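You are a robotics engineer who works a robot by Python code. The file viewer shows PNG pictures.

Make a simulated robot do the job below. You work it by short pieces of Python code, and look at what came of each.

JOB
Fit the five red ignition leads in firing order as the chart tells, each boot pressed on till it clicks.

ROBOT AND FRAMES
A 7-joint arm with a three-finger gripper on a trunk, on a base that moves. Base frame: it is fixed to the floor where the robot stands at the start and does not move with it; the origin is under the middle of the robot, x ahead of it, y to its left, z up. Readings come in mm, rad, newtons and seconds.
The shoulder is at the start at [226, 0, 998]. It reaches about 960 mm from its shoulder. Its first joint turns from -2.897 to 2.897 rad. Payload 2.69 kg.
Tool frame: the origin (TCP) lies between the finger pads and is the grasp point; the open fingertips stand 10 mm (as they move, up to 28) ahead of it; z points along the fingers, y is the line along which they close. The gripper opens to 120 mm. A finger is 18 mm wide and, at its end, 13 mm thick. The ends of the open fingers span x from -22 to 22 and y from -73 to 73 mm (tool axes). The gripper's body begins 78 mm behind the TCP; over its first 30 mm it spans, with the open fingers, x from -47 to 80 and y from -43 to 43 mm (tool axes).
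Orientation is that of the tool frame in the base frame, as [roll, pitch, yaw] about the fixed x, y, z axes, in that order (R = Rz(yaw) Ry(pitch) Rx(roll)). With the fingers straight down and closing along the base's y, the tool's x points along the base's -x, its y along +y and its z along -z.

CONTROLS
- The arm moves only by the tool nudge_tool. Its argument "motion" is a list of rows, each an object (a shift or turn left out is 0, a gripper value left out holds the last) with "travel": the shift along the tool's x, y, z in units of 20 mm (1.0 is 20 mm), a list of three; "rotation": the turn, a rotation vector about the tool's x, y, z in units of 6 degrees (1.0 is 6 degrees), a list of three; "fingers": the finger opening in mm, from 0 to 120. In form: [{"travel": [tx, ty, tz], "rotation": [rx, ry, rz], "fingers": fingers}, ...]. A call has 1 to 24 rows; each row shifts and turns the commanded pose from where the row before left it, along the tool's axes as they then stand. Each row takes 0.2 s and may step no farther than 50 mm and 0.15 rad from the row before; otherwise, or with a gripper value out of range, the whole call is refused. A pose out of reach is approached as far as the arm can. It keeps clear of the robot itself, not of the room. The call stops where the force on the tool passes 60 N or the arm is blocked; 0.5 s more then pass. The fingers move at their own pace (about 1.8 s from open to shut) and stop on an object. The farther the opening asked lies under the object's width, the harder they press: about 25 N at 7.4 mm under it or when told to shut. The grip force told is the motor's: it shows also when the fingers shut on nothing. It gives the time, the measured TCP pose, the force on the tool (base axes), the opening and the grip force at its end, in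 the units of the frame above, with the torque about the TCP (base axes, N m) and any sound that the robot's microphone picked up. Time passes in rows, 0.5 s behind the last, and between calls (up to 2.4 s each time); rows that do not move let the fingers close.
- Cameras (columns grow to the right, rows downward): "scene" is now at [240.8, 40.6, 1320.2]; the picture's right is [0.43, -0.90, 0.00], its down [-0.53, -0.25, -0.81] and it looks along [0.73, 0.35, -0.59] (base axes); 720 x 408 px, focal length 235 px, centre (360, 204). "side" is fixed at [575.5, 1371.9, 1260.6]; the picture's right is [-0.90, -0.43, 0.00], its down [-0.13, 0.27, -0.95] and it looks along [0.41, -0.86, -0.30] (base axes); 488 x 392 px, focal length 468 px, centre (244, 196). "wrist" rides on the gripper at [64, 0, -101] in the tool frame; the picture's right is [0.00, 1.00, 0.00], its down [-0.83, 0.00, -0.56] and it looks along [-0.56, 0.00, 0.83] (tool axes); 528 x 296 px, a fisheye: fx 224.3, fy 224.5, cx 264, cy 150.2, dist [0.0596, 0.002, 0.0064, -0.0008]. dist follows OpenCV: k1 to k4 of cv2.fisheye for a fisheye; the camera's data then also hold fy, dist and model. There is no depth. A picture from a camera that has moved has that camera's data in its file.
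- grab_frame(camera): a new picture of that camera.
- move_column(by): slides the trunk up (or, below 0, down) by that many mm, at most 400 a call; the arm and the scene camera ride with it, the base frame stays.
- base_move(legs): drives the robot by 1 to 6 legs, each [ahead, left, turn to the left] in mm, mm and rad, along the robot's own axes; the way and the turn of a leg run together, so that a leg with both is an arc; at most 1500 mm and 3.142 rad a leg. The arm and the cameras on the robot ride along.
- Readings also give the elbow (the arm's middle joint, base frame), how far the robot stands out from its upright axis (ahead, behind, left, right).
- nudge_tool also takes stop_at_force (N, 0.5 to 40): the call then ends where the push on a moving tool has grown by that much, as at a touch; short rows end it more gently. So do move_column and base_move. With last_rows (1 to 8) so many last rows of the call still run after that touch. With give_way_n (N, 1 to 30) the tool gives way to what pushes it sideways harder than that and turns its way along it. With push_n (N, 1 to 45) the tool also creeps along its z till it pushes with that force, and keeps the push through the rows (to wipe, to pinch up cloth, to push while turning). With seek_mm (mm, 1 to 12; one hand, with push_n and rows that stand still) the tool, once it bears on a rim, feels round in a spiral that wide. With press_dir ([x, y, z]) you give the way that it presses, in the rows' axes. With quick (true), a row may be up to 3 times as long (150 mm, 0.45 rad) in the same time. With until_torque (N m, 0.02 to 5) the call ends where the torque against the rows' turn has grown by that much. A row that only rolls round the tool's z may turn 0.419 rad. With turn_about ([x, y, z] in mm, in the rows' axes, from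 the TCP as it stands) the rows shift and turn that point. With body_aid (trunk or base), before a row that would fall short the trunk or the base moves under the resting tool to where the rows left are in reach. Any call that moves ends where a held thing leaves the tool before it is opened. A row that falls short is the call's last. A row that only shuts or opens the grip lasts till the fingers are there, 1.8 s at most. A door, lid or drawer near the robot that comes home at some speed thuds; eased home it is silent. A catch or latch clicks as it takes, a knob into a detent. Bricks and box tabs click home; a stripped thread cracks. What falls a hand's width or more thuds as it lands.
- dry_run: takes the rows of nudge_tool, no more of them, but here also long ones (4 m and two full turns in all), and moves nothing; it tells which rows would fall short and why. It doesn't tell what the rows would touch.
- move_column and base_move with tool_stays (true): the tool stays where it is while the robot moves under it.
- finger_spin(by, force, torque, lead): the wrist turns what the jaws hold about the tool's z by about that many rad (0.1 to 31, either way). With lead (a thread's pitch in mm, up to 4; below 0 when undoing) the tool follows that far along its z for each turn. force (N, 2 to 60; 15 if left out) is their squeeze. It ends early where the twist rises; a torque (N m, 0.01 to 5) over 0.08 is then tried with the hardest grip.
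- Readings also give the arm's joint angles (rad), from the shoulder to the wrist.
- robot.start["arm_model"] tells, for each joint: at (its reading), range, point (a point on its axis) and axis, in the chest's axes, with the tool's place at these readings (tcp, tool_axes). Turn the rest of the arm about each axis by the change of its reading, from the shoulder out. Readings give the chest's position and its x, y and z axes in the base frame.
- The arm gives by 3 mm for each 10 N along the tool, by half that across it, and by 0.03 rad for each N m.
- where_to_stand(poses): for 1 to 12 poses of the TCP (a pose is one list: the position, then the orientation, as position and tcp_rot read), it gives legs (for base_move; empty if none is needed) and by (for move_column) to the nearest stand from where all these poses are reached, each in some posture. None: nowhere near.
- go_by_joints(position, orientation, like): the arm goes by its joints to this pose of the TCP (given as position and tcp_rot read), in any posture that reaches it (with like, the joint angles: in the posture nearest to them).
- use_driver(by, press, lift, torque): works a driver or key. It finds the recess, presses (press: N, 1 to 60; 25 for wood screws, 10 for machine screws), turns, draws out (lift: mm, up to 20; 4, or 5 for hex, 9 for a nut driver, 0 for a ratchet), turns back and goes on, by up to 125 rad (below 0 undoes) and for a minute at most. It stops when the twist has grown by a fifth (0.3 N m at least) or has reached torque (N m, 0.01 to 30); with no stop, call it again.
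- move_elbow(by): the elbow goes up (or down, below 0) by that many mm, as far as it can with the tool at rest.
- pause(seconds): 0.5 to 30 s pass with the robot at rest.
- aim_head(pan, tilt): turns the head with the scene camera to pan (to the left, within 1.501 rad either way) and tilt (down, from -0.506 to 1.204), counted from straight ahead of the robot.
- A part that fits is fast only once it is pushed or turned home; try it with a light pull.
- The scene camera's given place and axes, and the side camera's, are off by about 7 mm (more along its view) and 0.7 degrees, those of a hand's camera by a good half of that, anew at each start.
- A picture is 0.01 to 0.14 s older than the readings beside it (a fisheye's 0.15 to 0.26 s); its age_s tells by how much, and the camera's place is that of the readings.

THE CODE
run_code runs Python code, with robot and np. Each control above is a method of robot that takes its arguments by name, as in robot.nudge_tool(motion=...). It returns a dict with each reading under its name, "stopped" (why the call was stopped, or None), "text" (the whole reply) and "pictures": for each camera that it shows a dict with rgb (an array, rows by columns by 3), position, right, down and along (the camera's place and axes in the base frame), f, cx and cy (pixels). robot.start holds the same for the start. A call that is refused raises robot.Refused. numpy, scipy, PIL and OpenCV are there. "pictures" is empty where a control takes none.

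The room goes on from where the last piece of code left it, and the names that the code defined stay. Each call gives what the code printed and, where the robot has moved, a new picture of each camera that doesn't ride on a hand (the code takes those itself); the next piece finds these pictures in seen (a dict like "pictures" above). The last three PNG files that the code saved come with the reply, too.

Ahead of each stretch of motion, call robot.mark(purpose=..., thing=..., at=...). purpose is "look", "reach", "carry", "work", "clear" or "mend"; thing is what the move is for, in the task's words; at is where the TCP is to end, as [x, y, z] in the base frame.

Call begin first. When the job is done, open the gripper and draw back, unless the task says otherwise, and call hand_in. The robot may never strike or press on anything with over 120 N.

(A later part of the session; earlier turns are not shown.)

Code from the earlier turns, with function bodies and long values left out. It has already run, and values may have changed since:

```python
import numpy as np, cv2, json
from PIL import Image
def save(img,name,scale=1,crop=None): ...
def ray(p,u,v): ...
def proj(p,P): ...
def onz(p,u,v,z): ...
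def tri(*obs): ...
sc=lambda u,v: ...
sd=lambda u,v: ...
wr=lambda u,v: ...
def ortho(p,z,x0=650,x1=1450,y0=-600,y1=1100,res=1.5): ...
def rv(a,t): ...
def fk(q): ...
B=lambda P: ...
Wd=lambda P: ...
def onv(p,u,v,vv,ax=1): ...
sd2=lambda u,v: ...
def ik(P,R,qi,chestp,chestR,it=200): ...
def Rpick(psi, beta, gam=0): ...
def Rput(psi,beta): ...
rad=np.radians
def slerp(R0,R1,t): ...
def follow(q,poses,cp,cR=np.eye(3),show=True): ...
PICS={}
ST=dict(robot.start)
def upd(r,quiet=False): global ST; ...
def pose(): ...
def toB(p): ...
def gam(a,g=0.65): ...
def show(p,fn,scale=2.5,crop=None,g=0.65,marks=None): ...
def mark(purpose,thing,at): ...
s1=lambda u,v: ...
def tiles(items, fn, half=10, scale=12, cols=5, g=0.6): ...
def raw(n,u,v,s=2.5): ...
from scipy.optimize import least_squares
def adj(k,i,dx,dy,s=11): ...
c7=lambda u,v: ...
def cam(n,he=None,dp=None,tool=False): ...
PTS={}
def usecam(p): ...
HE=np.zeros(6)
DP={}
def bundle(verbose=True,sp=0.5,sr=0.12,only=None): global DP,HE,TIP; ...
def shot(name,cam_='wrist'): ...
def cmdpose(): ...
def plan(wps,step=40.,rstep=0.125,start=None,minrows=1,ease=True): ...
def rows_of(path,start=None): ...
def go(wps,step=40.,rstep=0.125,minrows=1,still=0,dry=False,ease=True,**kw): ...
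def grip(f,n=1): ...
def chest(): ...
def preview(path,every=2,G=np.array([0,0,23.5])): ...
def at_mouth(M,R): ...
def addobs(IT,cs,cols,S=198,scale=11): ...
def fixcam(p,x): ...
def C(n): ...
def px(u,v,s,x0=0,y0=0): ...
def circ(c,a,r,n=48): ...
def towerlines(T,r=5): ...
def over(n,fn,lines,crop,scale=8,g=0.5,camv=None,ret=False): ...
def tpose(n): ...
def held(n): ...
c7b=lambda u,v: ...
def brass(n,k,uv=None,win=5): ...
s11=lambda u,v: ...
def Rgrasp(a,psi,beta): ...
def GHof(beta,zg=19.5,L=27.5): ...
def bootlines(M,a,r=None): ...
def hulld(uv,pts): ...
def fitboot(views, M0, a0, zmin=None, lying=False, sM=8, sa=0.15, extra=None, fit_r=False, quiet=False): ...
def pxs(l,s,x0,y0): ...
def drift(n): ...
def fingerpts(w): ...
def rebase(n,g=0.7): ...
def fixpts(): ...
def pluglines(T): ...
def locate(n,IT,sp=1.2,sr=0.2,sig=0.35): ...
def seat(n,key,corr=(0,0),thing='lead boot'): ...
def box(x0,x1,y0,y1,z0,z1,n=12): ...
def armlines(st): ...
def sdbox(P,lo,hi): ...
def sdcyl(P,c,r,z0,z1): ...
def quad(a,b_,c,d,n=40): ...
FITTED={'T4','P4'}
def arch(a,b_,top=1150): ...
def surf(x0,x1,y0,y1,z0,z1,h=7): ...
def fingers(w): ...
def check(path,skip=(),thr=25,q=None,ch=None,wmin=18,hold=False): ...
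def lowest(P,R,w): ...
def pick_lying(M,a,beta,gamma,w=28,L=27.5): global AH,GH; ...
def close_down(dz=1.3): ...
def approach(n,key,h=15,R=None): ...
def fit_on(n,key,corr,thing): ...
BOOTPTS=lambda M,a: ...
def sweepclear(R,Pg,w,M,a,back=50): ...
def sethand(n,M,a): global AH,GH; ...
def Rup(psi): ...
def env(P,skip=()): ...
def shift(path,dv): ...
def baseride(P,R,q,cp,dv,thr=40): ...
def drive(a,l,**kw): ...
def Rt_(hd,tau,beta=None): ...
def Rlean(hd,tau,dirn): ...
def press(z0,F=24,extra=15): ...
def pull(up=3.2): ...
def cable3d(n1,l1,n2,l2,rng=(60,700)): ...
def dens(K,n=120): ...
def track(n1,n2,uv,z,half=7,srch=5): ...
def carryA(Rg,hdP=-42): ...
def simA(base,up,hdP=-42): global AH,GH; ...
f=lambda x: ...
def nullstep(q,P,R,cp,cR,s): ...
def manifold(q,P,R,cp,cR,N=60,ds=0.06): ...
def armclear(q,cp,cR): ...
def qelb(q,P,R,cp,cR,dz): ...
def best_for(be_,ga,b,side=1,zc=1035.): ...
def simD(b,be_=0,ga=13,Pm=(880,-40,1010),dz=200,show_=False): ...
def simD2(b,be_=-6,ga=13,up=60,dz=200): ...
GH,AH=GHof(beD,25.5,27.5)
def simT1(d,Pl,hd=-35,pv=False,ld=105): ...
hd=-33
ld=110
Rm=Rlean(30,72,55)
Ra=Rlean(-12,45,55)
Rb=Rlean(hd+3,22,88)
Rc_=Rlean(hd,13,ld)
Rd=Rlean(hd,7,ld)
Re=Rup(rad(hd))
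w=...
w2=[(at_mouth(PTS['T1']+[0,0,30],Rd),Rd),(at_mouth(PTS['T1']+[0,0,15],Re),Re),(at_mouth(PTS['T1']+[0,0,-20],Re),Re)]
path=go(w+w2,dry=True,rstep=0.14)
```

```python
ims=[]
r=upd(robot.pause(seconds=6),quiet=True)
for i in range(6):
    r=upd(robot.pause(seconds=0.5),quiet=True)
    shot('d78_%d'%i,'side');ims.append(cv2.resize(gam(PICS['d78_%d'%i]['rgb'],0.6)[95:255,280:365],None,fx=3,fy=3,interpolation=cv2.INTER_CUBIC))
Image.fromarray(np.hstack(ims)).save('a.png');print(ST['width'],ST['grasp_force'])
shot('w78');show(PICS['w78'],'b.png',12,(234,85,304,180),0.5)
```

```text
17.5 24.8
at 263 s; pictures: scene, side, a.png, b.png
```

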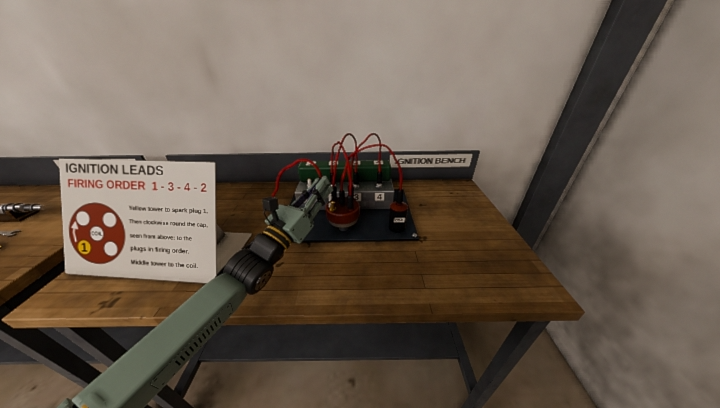

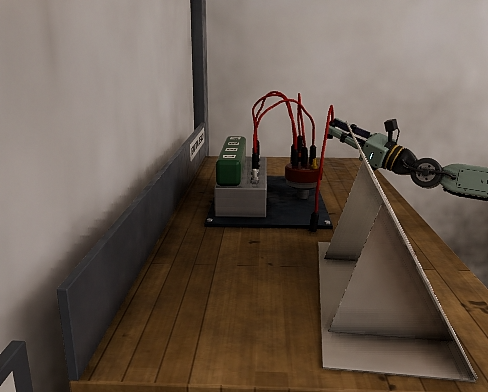

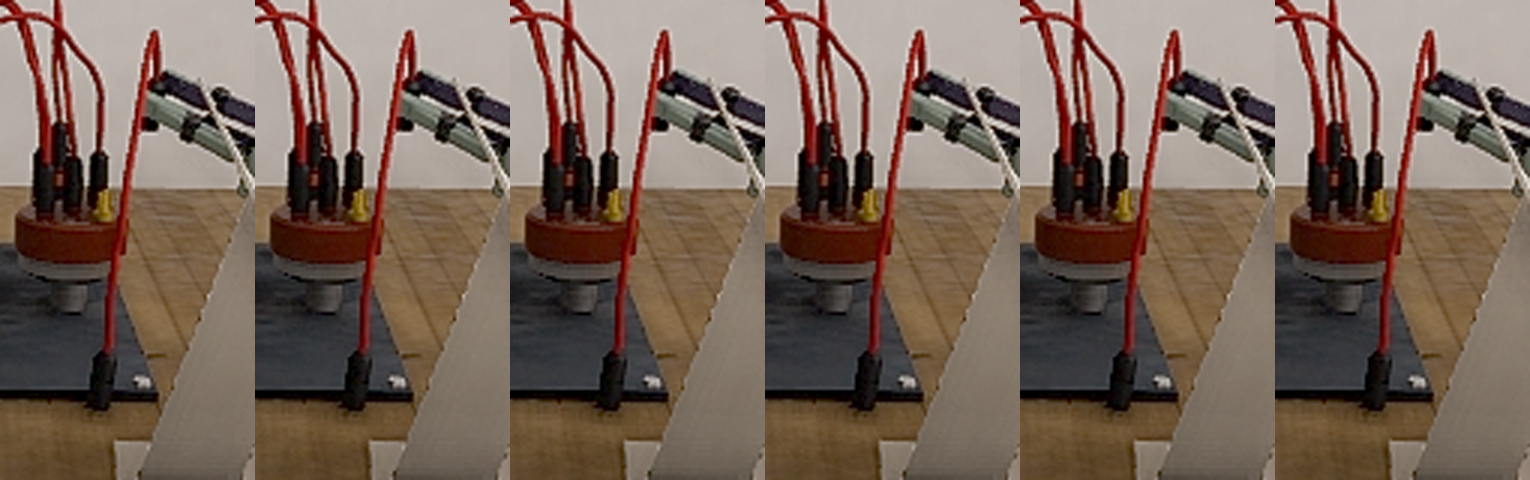

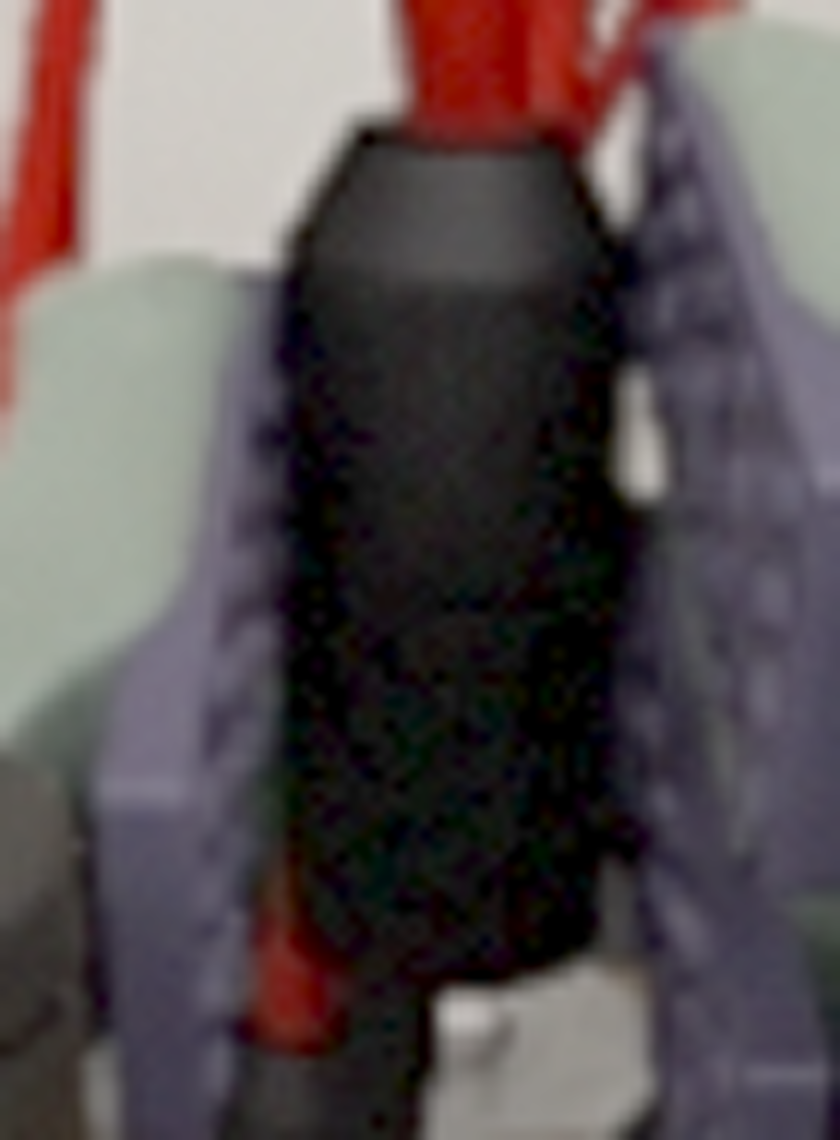

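```python
o78=pxs([(283,255),(283,400),(288,600),(293,800),(298,900),(330,955),(460,985),(540,972),(595,935),(600,860),(613,480),(616,390),(620,240),(350,135),(575,160)],12,234,85)
Mh,ah_=held('w78');Pw,Rw=tpose('w78');G0=GH.copy();A0=AH.copy()
ex=lambda M,a:[((Rw.T@(M-Pw))[0]-G0[0])/0.35]
M4,a4=fitboot([(C('w78'),o78,px(468,150,12,234,85))],Mh,ah_,sM=1.5,sa=0.025,extra=ex)
sethand('w78',M4,a4);rebase('w78',0.8)
over('w78','a.png',bootlines(M4,a4),(234,85,304,180),9,0.5)
hd=-33;Rd=Rlean(hd,5,110)
wps=[(at_mouth((910,-139,1030),Rlean(hd,9,110)),Rlean(hd,9,110)),(at_mouth(PTS['T1']+[0,0,26],Rd),Rd)]
check(plan(wps),thr=25,hold=True)
r=go(wps,step=16)
shot('w79');shot('s79','scene');shot('d79','side');print(drift('w79'))
over('w79','b.png',bootlines(*held('w79'))+towerlines(PTS['T1']),(214,85,324,235),7)
over('d79','c.png',bootlines(*held('d79' if False else 'w79'))+towerlines(PTS['T1']),(290,115,340,175),16)
```

```text
M [ 891.4 -136.6 1043.6] a [ 0.08 -0.22 -0.97] r 8.67 sd [0.56 0.45 0.27 0.02 0.01 0.06] cost 5.9
GH [-28.24  -0.02  23.42] AH [-0.99  0.01 -0.14] beta -7.8 axis at x=-6: [-6.  -0.2 26.5]
rows 4 ik err 0.000 qmin [-1.65  1.44  1.62  2.04  2.04 -0.29 -0.46] qmax [-1.59  1.51  1.65  2.1   2.07 -0.27 -0.46] end elbow [ 366.  126. 1008.] wrist [704.  -1. 988.]
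boot-TC 21@3; boot-archC 25@3; boot-T1 25@3
P [ 896.7 -124.7 1035.4] z [ 0.83 -0.52  0.21] x [-0.15  0.15  0.98] F [-0.4 -0.1 -0.4] T [-0.03  0.06  0.03] w 17.5 g 24.9 stop None
  q [-1.599, 1.506, 1.658, 2.047, 2.065, -0.279, -0.452] elbow [ 365.  126. 1010.] chest [ 238. -233. 1034.]
  >> joints allow a turn about the tool's z of: [4.014, -2.793]
  rows 6 off [-2.1 -0.3 -0.8] [-0.1  -0.11  0.11]
(array([-2.9,  1.3,  0. ]), array([-0.34,  0.14,  0.01]))
at 265 s; pictures: scene, side, a.png, b.png, c.png
```

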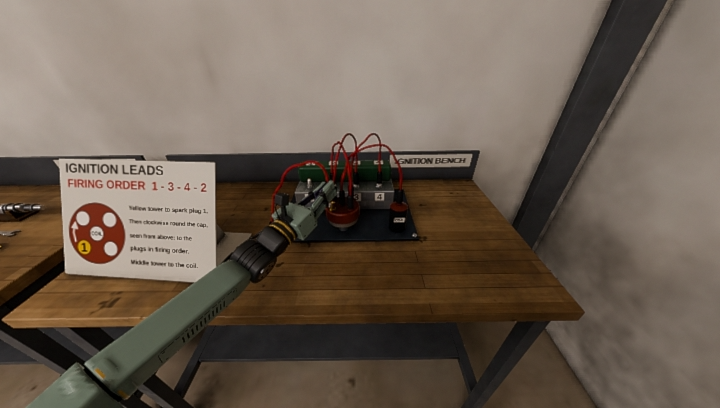

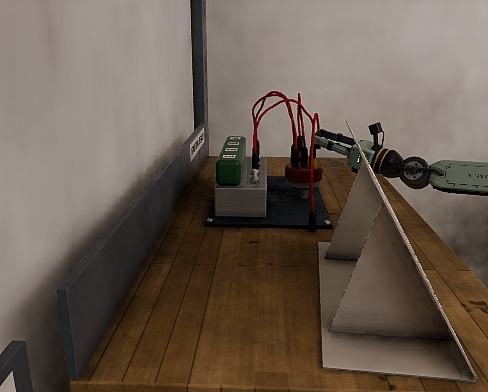

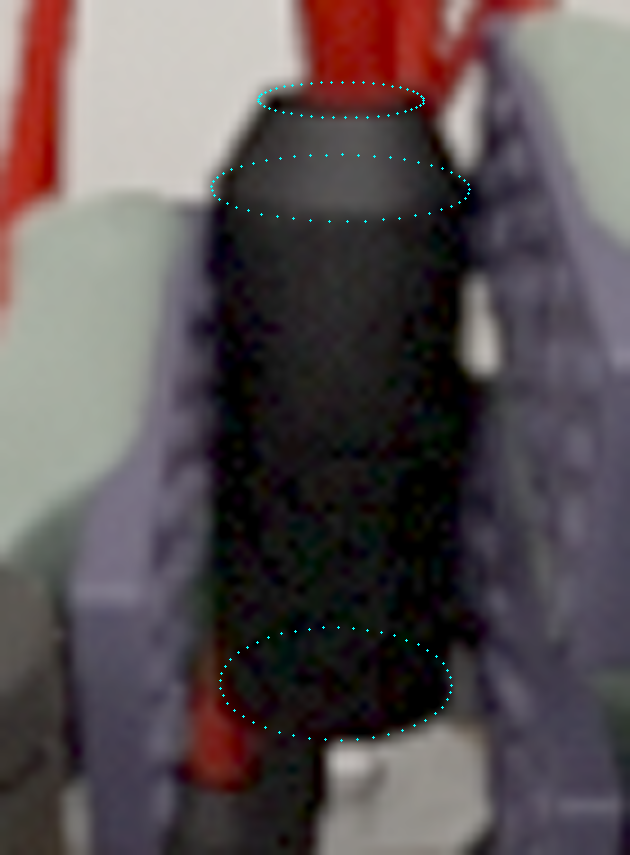

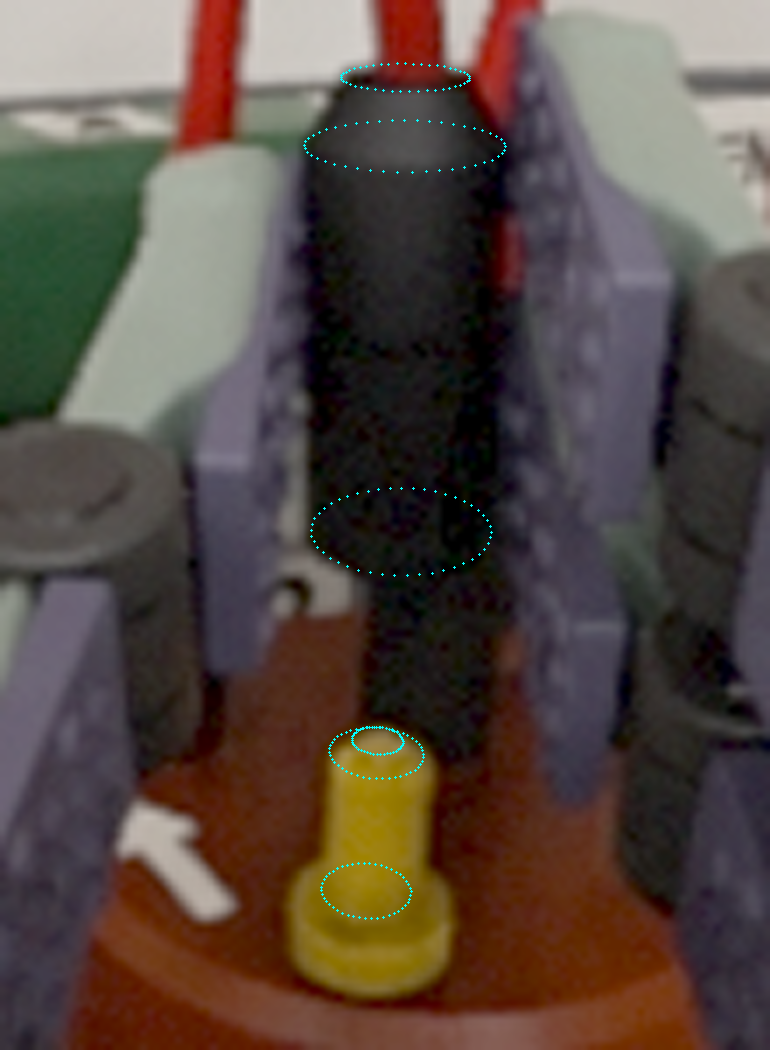

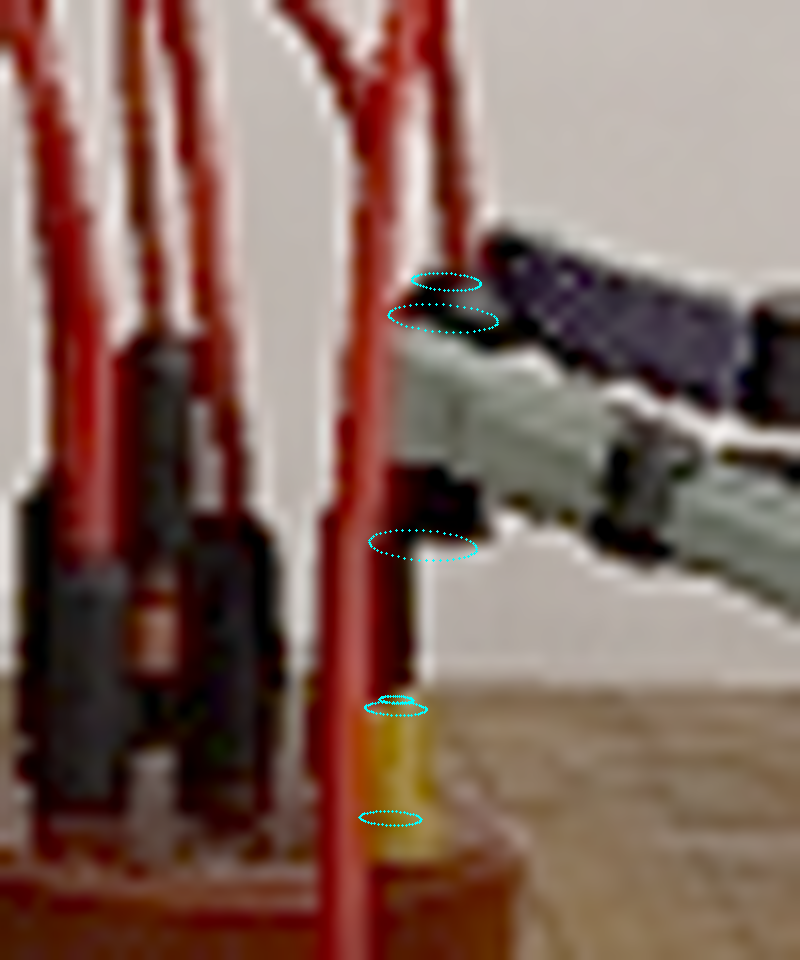

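```python
IT=[['w79',*px(382,741,7,214,85),'T1'],brass('w79','P1',None,3)]
tiles(IT,'a.png');locate('w79',IT,1.3,0.25)
M,a=held('w79');print('mouth-top',(M-PTS['T1']).round(1),a.round(3),drift('w79'))
r=approach('w79','T1',13,Rup(rad(hd)))
shot('w80');shot('d80','side')
show(PICS['w80'],'b.png',9,(224,85,314,215),0.55)
show(PICS['d80'],'c.png',20,(295,130,340,175),0.55)
```

```text
dp [-0.04  0.45  0.2   0.13 -0.23 -0.06] res [-0.   0.1 -0.  -0.2]
mouth-top [-2.9  1.6 26.3] [ 0.03 -0.09 -1.  ] (array([-2.9,  1.7,  0.2]), array([-0.21, -0.09, -0.05]))
P [ 901.7 -126.1 1024. ] z [ 0.83 -0.54  0.14] x [-0.12  0.07  0.99] F [-0.9 -0.2 -0.2] T [-0.02 -0.01 -0.02] w 17.5 g 24.7 stop None
  q [-1.585, 1.567, 1.684, 2.035, 2.086, -0.265, -0.454] elbow [ 370.  126. 1029.] chest [ 238. -233. 1034.]
  >> joints allow a turn about the tool's z of: [4.014, -2.793]
  rows 4 off [-0.8  1.9 -0.9] [ 0.11 -0.1   0.06]
at 266 s; pictures: scene, side, a.png, b.png, c.png
```

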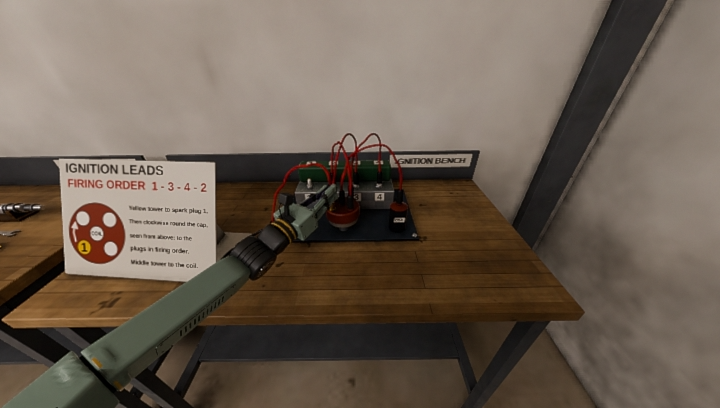

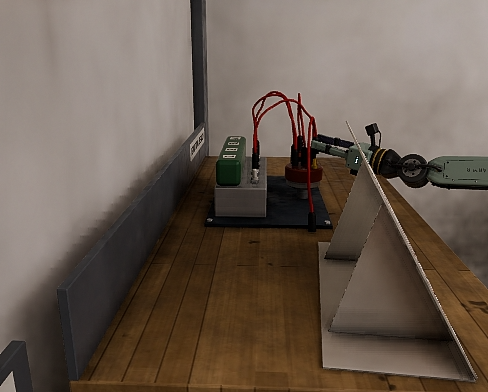

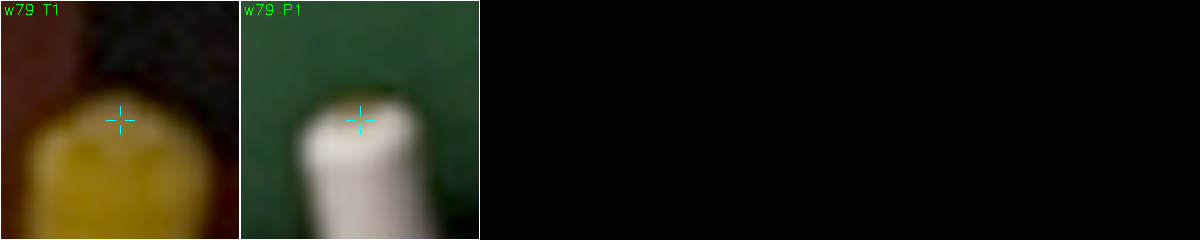

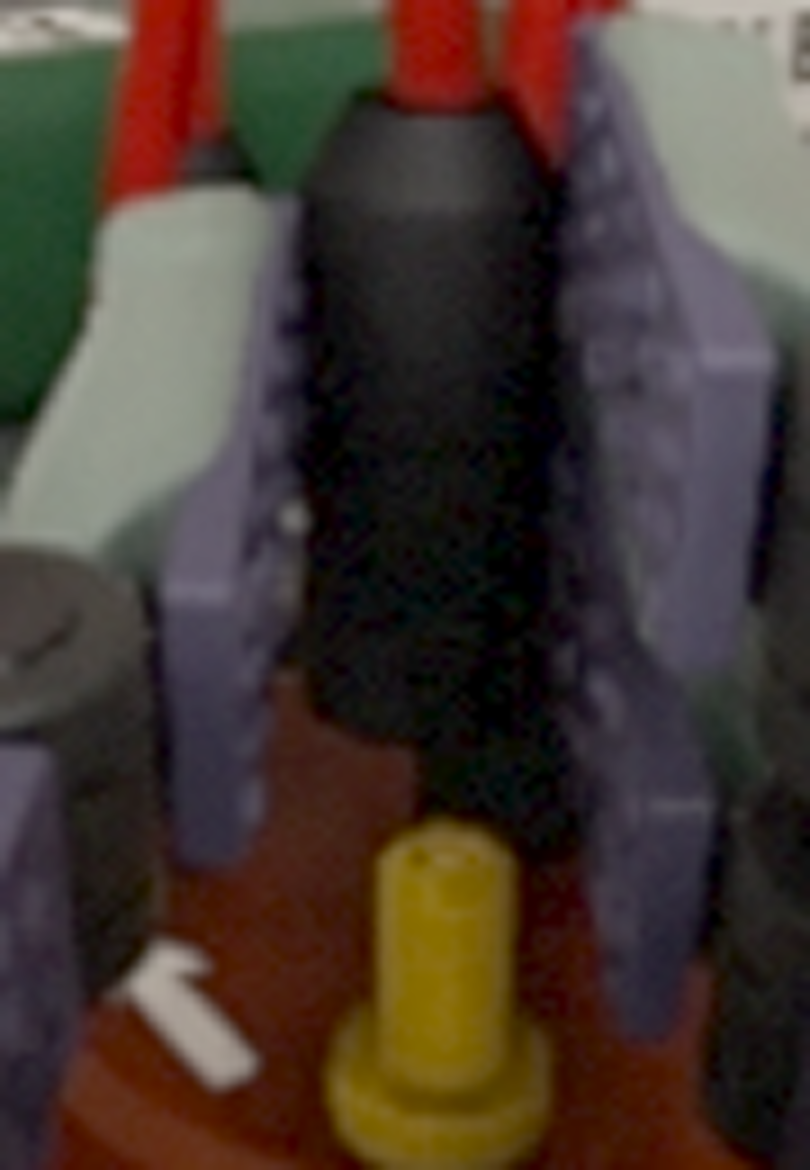

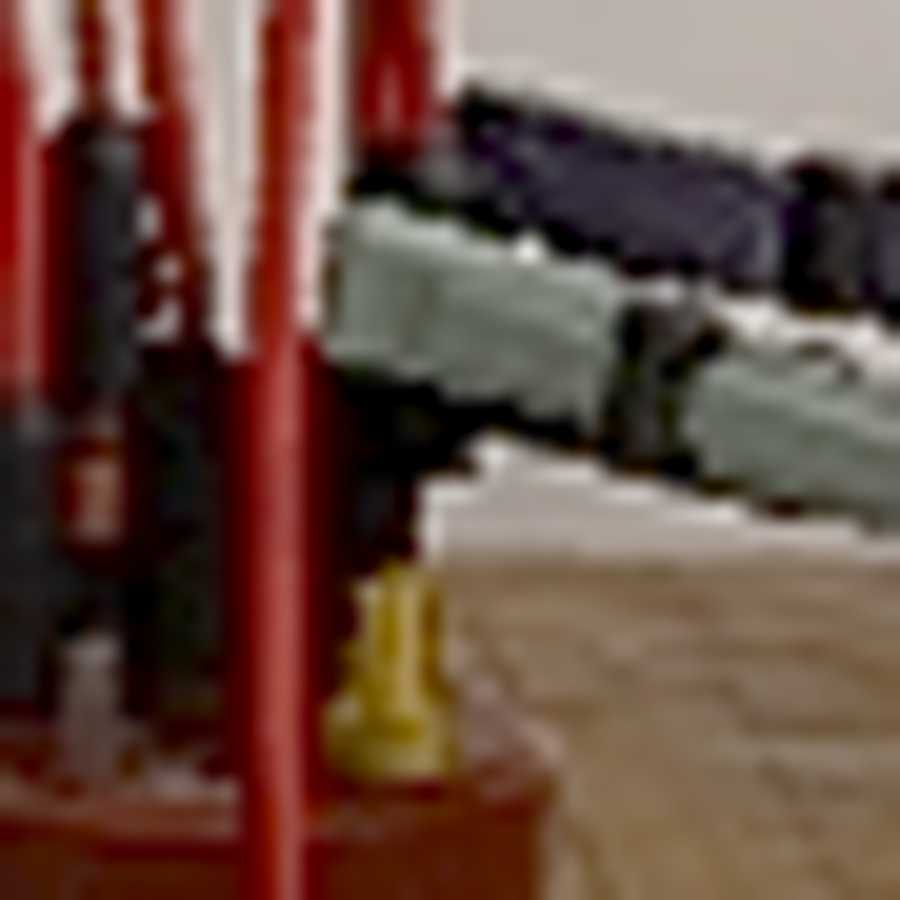

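```python
IT=[['w80',*px(449,839,9,224,85),'T1'],brass('w80','P1',None,3)]
tiles(IT,'a.png');locate('w80',IT,1.3,0.25)
M,a=held('w80');print('mouth-top',(M-PTS['T1']).round(1),a.round(3),drift('w80'))
over('w80','b.png',bootlines(M,a)+towerlines(PTS['T1']),(224,85,314,215),8,0.55)
over('d80','c.png',bootlines(M,a)+towerlines(PTS['T1']),(295,130,340,175),20,0.55)
```

```text
dp [ 1.06  0.66  1.17  0.07 -0.15 -0.03] res [-0.   0.  -0.  -0.1]
mouth-top [ 2.6  0.5 13. ] [ 0.  0. -1.] (array([-0.3,  2.2,  0.3]), array([ 0.02, -0.01, -0.06]))
at 266 s; pictures: a.png, b.png, c.png
```

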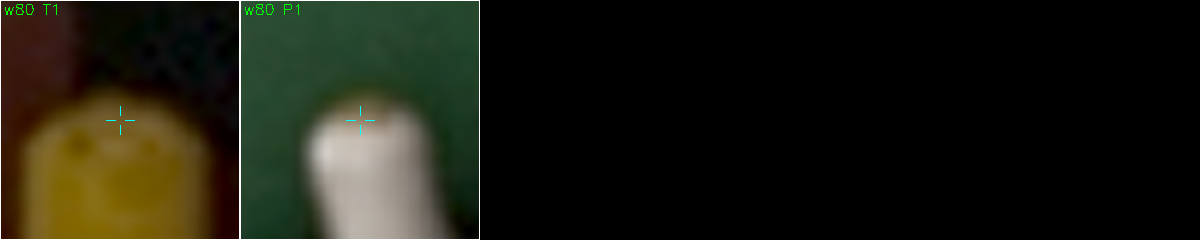

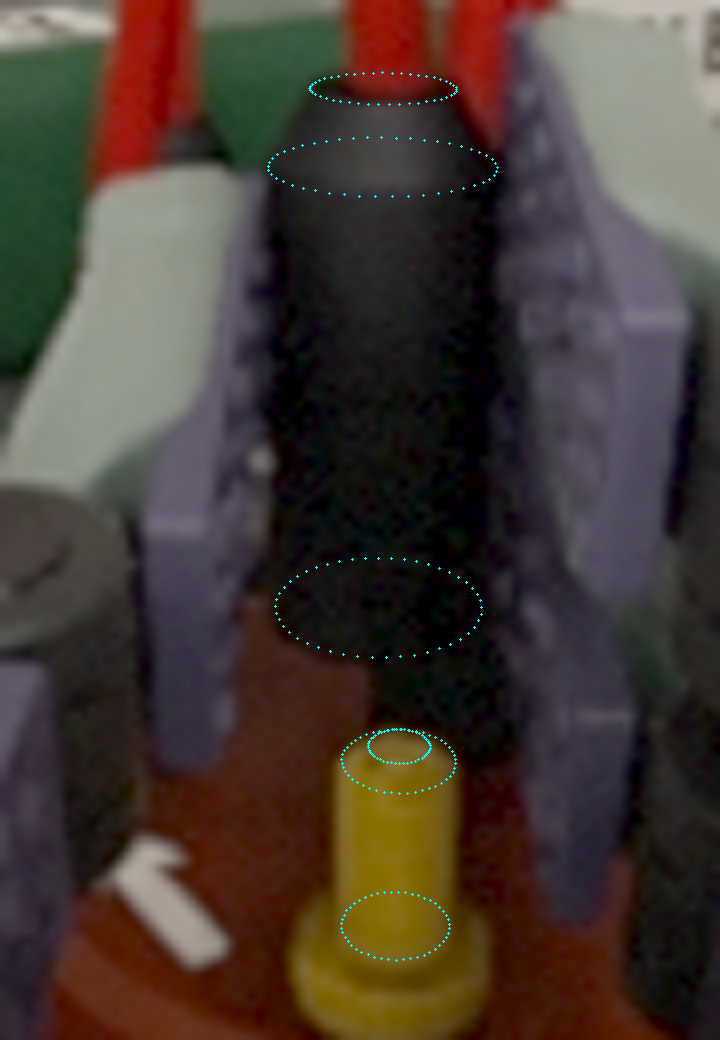

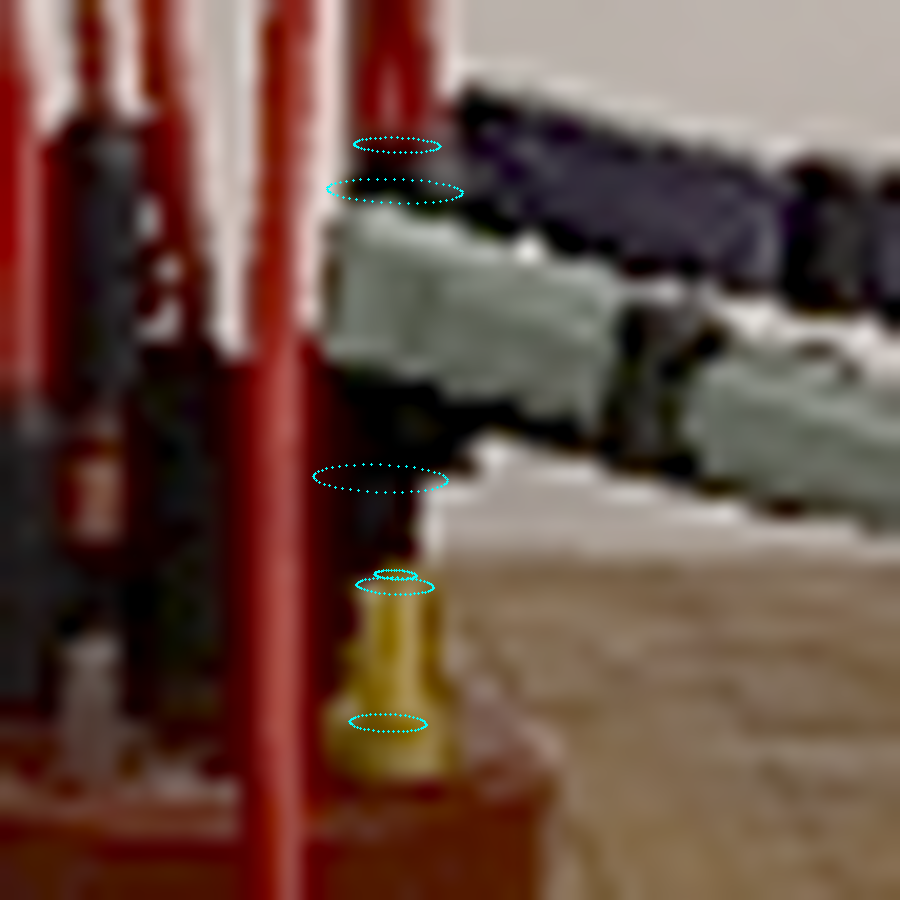

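```python
ok,z0=fit_on('w80','T1',(1.1,-0.7),'plug 1 lead boot on the yellow tower')
```

```text
P [ 901.1 -127.6 1009. ] z [ 0.83 -0.54  0.15] x [-0.13  0.07  0.99] F [-0.3 -0.1  0.7] T [-0.04 -0.03  0.01] w 17.5 g 24.2 stop stopped in row 10: the force on the tool changed by as much as was asked; the commanded pose now lies on the row's line, as far along as the tool got
  q [-1.583, 1.532, 1.71, 2.033, 2.096, -0.281, -0.421] elbow [ 370.  126. 1017.] chest [ 238. -233. 1034.]
  >> joints allow a turn about the tool's z of: [4.014, -2.793]
  >> stopped in row 10: the force on the tool changed by as much as was asked; the commanded pose now lies on the row's line, as far along as the tool got
  rows 13 off [ 0.2  1.6 16.1] [-0.25 -0.56 -0.06]
depth 2.9
NOT IN
at 268 s; pictures: scene, side
```

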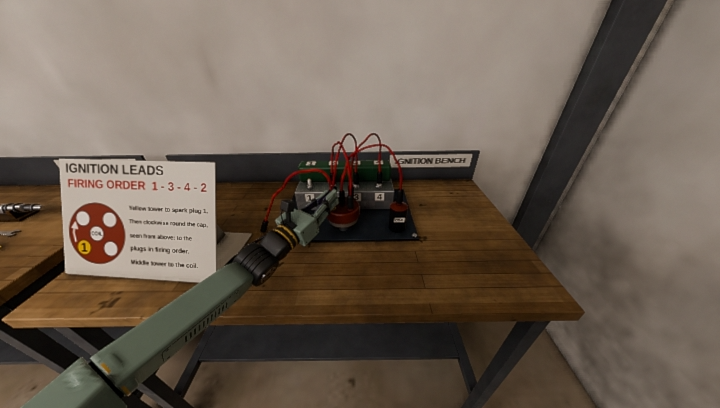

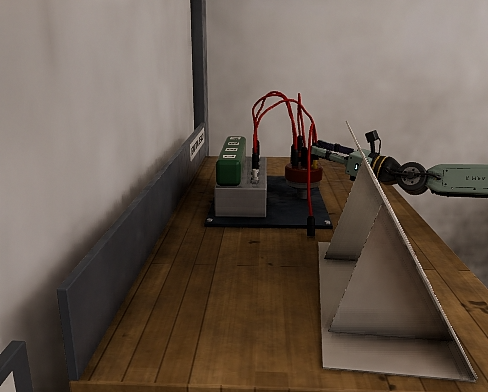

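```python
r=upd(robot.pause(seconds=1.0))
shot('w81');shot('d81','side')
TR=[]
for uv,z in[(px(185,1015,9,224,85),961),(px(440,1130,9,224,85),965)]:
    X,p,d,mx=track('w80','w81',uv,z,half=7);print(X.round(),p.round(1),d.round(2),round(mx,2));TR.append((X,p))
b_=brass('w81','P1',None,3);TR.append((PTS['P1'],np.array(b_[1:3])))
f=lambda x:np.r_[np.ravel([proj(cam('w81',HE,x),X)[0]-p for X,p in TR])/0.35,x[:3]/2,x[3:]/0.25]
s_=least_squares(f,np.zeros(6),loss='soft_l1');print(s_.x,(f(s_.x)[:-6]*.35).round(1));DP['w81']=s_.x
M,a=held('w81');print('mouth-top',(M-PTS['T1']).round(1))
over('w81','b.png',bootlines(M,a)+towerlines(PTS['T1']),(224,85,314,215),8,0.55)
over('d81','c.png',bootlines(M,a)+towerlines(PTS['T1']),(295,130,340,175),20,0.55)
```

```text
P [ 901.6 -127.9 1007.6] z [ 0.83 -0.54  0.14] x [-0.12  0.07  0.99] F [ 0.8 -1.9  0.6] T [-0.14 -0.02 -0.01] w 17.5 g 24.6 stop None
  q [-1.581, 1.546, 1.712, 2.032, 2.094, -0.279, -0.428] elbow [ 372.  123. 1021.] chest [ 238. -233. 1034.]
  >> mean force: [1.41, -1.27, 1.24]
[ 944. -128.  961.] [243.2 180.7] [3.5  0.33] 0.68
[ 916. -136.  965.] [270.  191.6] [ 0.83 -0.33] 0.91
[-0.36  1.17  0.6   0.05 -0.07 -0.06] [-2.3 -0.3  0.4  0.2  0.1 -0. ]
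mouth-top [ 0.9 -0.3 -2.9]
at 269 s; pictures: scene, side, b.png, c.png
```

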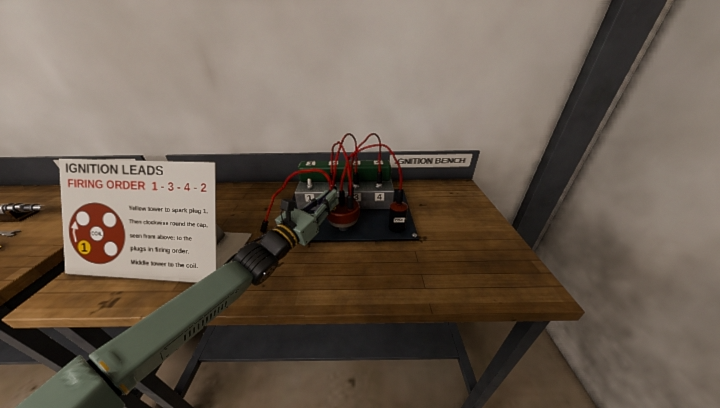

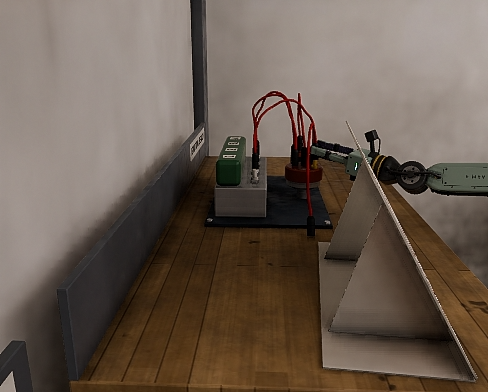

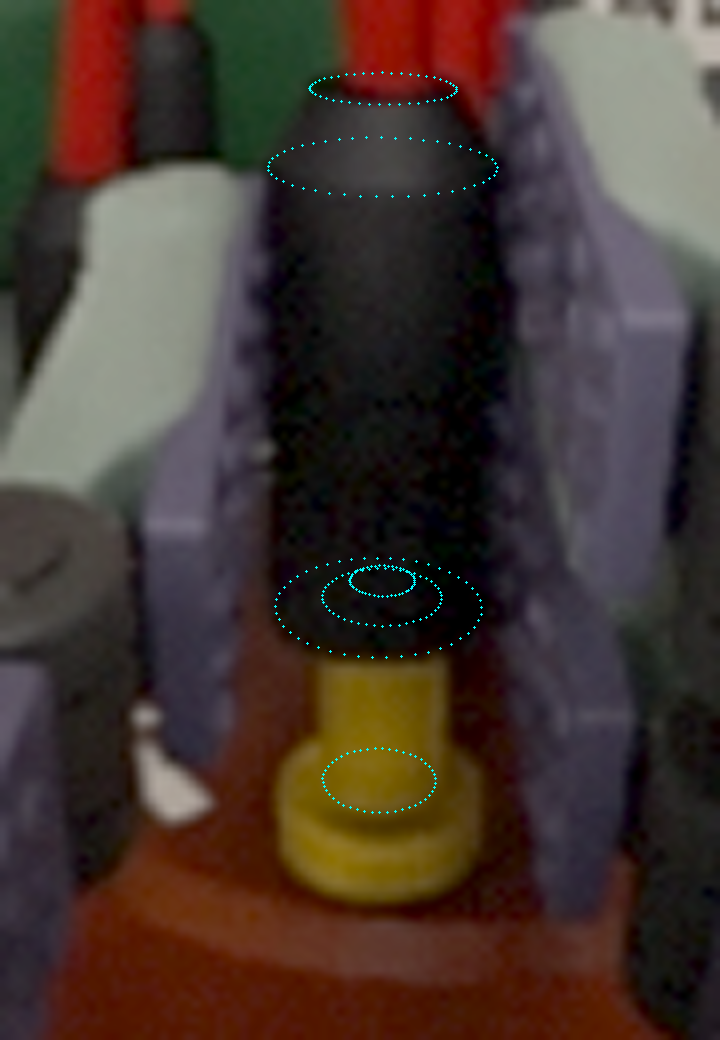

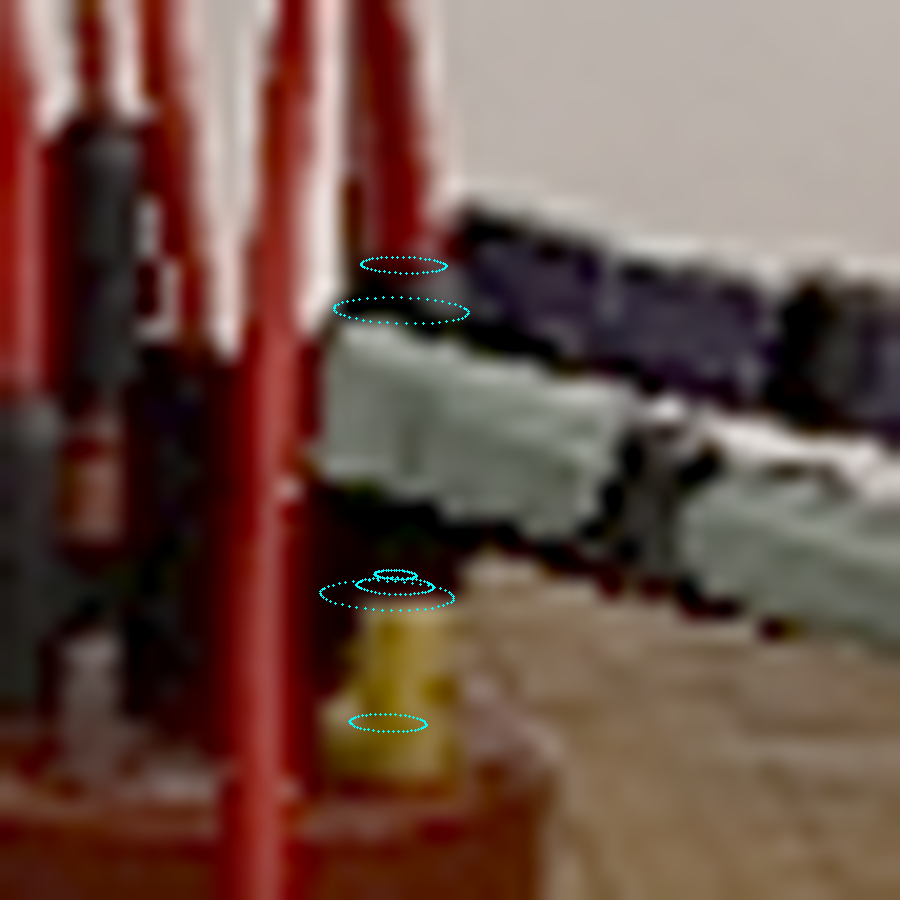

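```python
Pc,Rc=cmdpose();Pa=Pc+[1.05,-0.9,0]
r=go([((Pa[0],Pa[1],Pc[2]+0.3),Rc),((Pa[0],Pa[1],z0-19),Rc)],step=2.0,stop_at_force=8)
depth=z0-pose()[0][2];print('depth',round(depth,1))
if depth>9:
    r=press(z0)
    if 'snap' in str(r.get('heard')):
        r=pull(3.0);print('holds',r['contact_force'][2]<-3 and not r.get('heard'))
shot('w82');show(PICS['w82'],'b.png',8,(224,85,314,215),0.55)
```

```text
P [ 903.5 -128.8  996.6] z [ 0.83 -0.54  0.14] x [-0.13  0.07  0.99] F [ 1.  -0.5  6.1] T [-0.12 -0.12 -0.01] w 17.5 g 24.3 stop None
  q [-1.578, 1.515, 1.731, 2.025, 2.101, -0.288, -0.398] elbow [ 370.  124. 1006.] chest [ 238. -233. 1034.]
  >> joints allow a turn about the tool's z of: [4.014, -2.793]
  rows 9 off [0.9 0.  3.7] [-0.09 -0.41  0.07]
depth 15.3
P [ 901.4 -129.9  990.2] z [ 0.82 -0.54  0.15] x [-0.14  0.08  0.99] F [-2.3 -2.5  3.4] T [-0.14 -0.05 -0.08] w 17.5 g 25.3 stop stopped in row 11: the force on the tool changed by as much as was asked; the commanded pose now lies on the row's line, as far along as the tool got
  q [-1.573, 1.511, 1.751, 2.014, 2.105, -0.316, -0.394] elbow [ 372.  125. 1002.] chest [ 238. -233. 1033.]
  >> joints allow a turn about the tool's z of: [4.014, -2.793]
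  >> heard: snap
  >> stopped in row 11: the force on the tool changed by as much as was asked; the commanded pose now lies on the row's line, as far along as the tool got
  rows 11 off [-1.3 -1.1 13.3] [-0.58 -0.79 -0.24]
depth 21.7 heard snap
P [ 902.7 -129.4  990.3] z [ 0.83 -0.54  0.13] x [-0.11  0.07  0.99] F [-1.4 -1.  -6.3] T [ 0.03  0.08 -0.07] w 17.5 g 25.5 stop None
  q [-1.578, 1.518, 1.738, 2.028, 2.093, -0.281, -0.394] elbow [ 372.  126. 1013.] chest [ 238. -233. 1033.]
  >> mean force: [-0.2, -1.43, -5.28]
  >> joints allow a turn about the tool's z of: [4.014, -2.793]
  rows 2 off [ 1.4  0.4 -4.4] [0.51 1.23 0.45]
rose 0.1
holds True
at 276 s; pictures: scene, side, b.png
```

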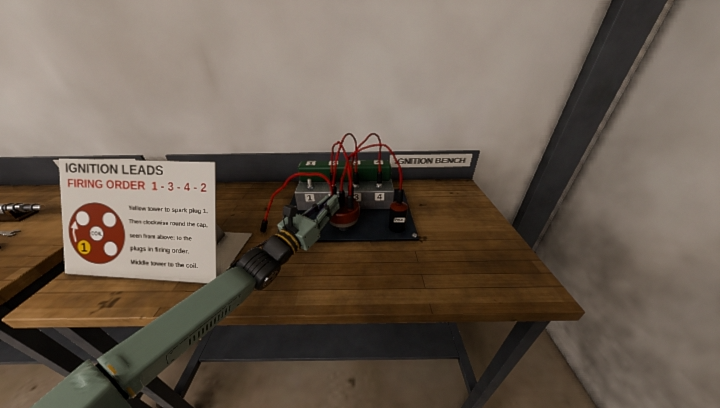

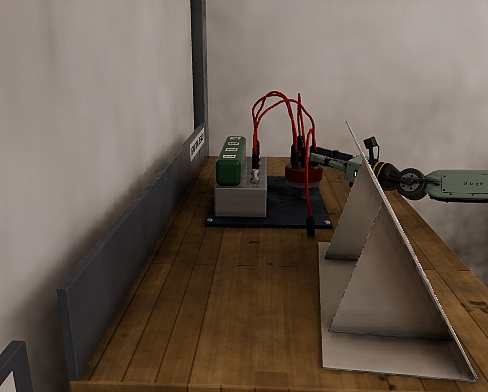

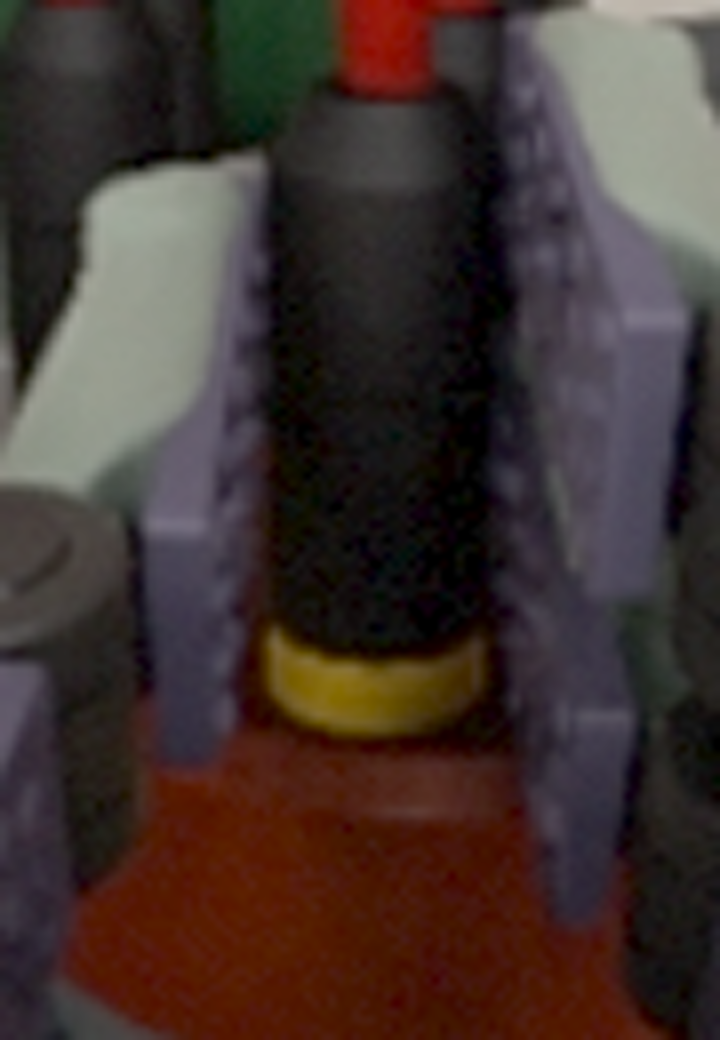

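```python
FITTED.add('T1')
shot('s83','scene');shot('d83','side')
show(PICS['s83'],'a.png',16,(245,200,285,245),0.55);show(PICS['d83'],'b.png',16,(290,205,335,250),0.55);show(PICS['s83'],'c.png',7,(220,140,380,270),0.55)
```

```text
at 276 s; pictures: a.png, b.png, c.png
```

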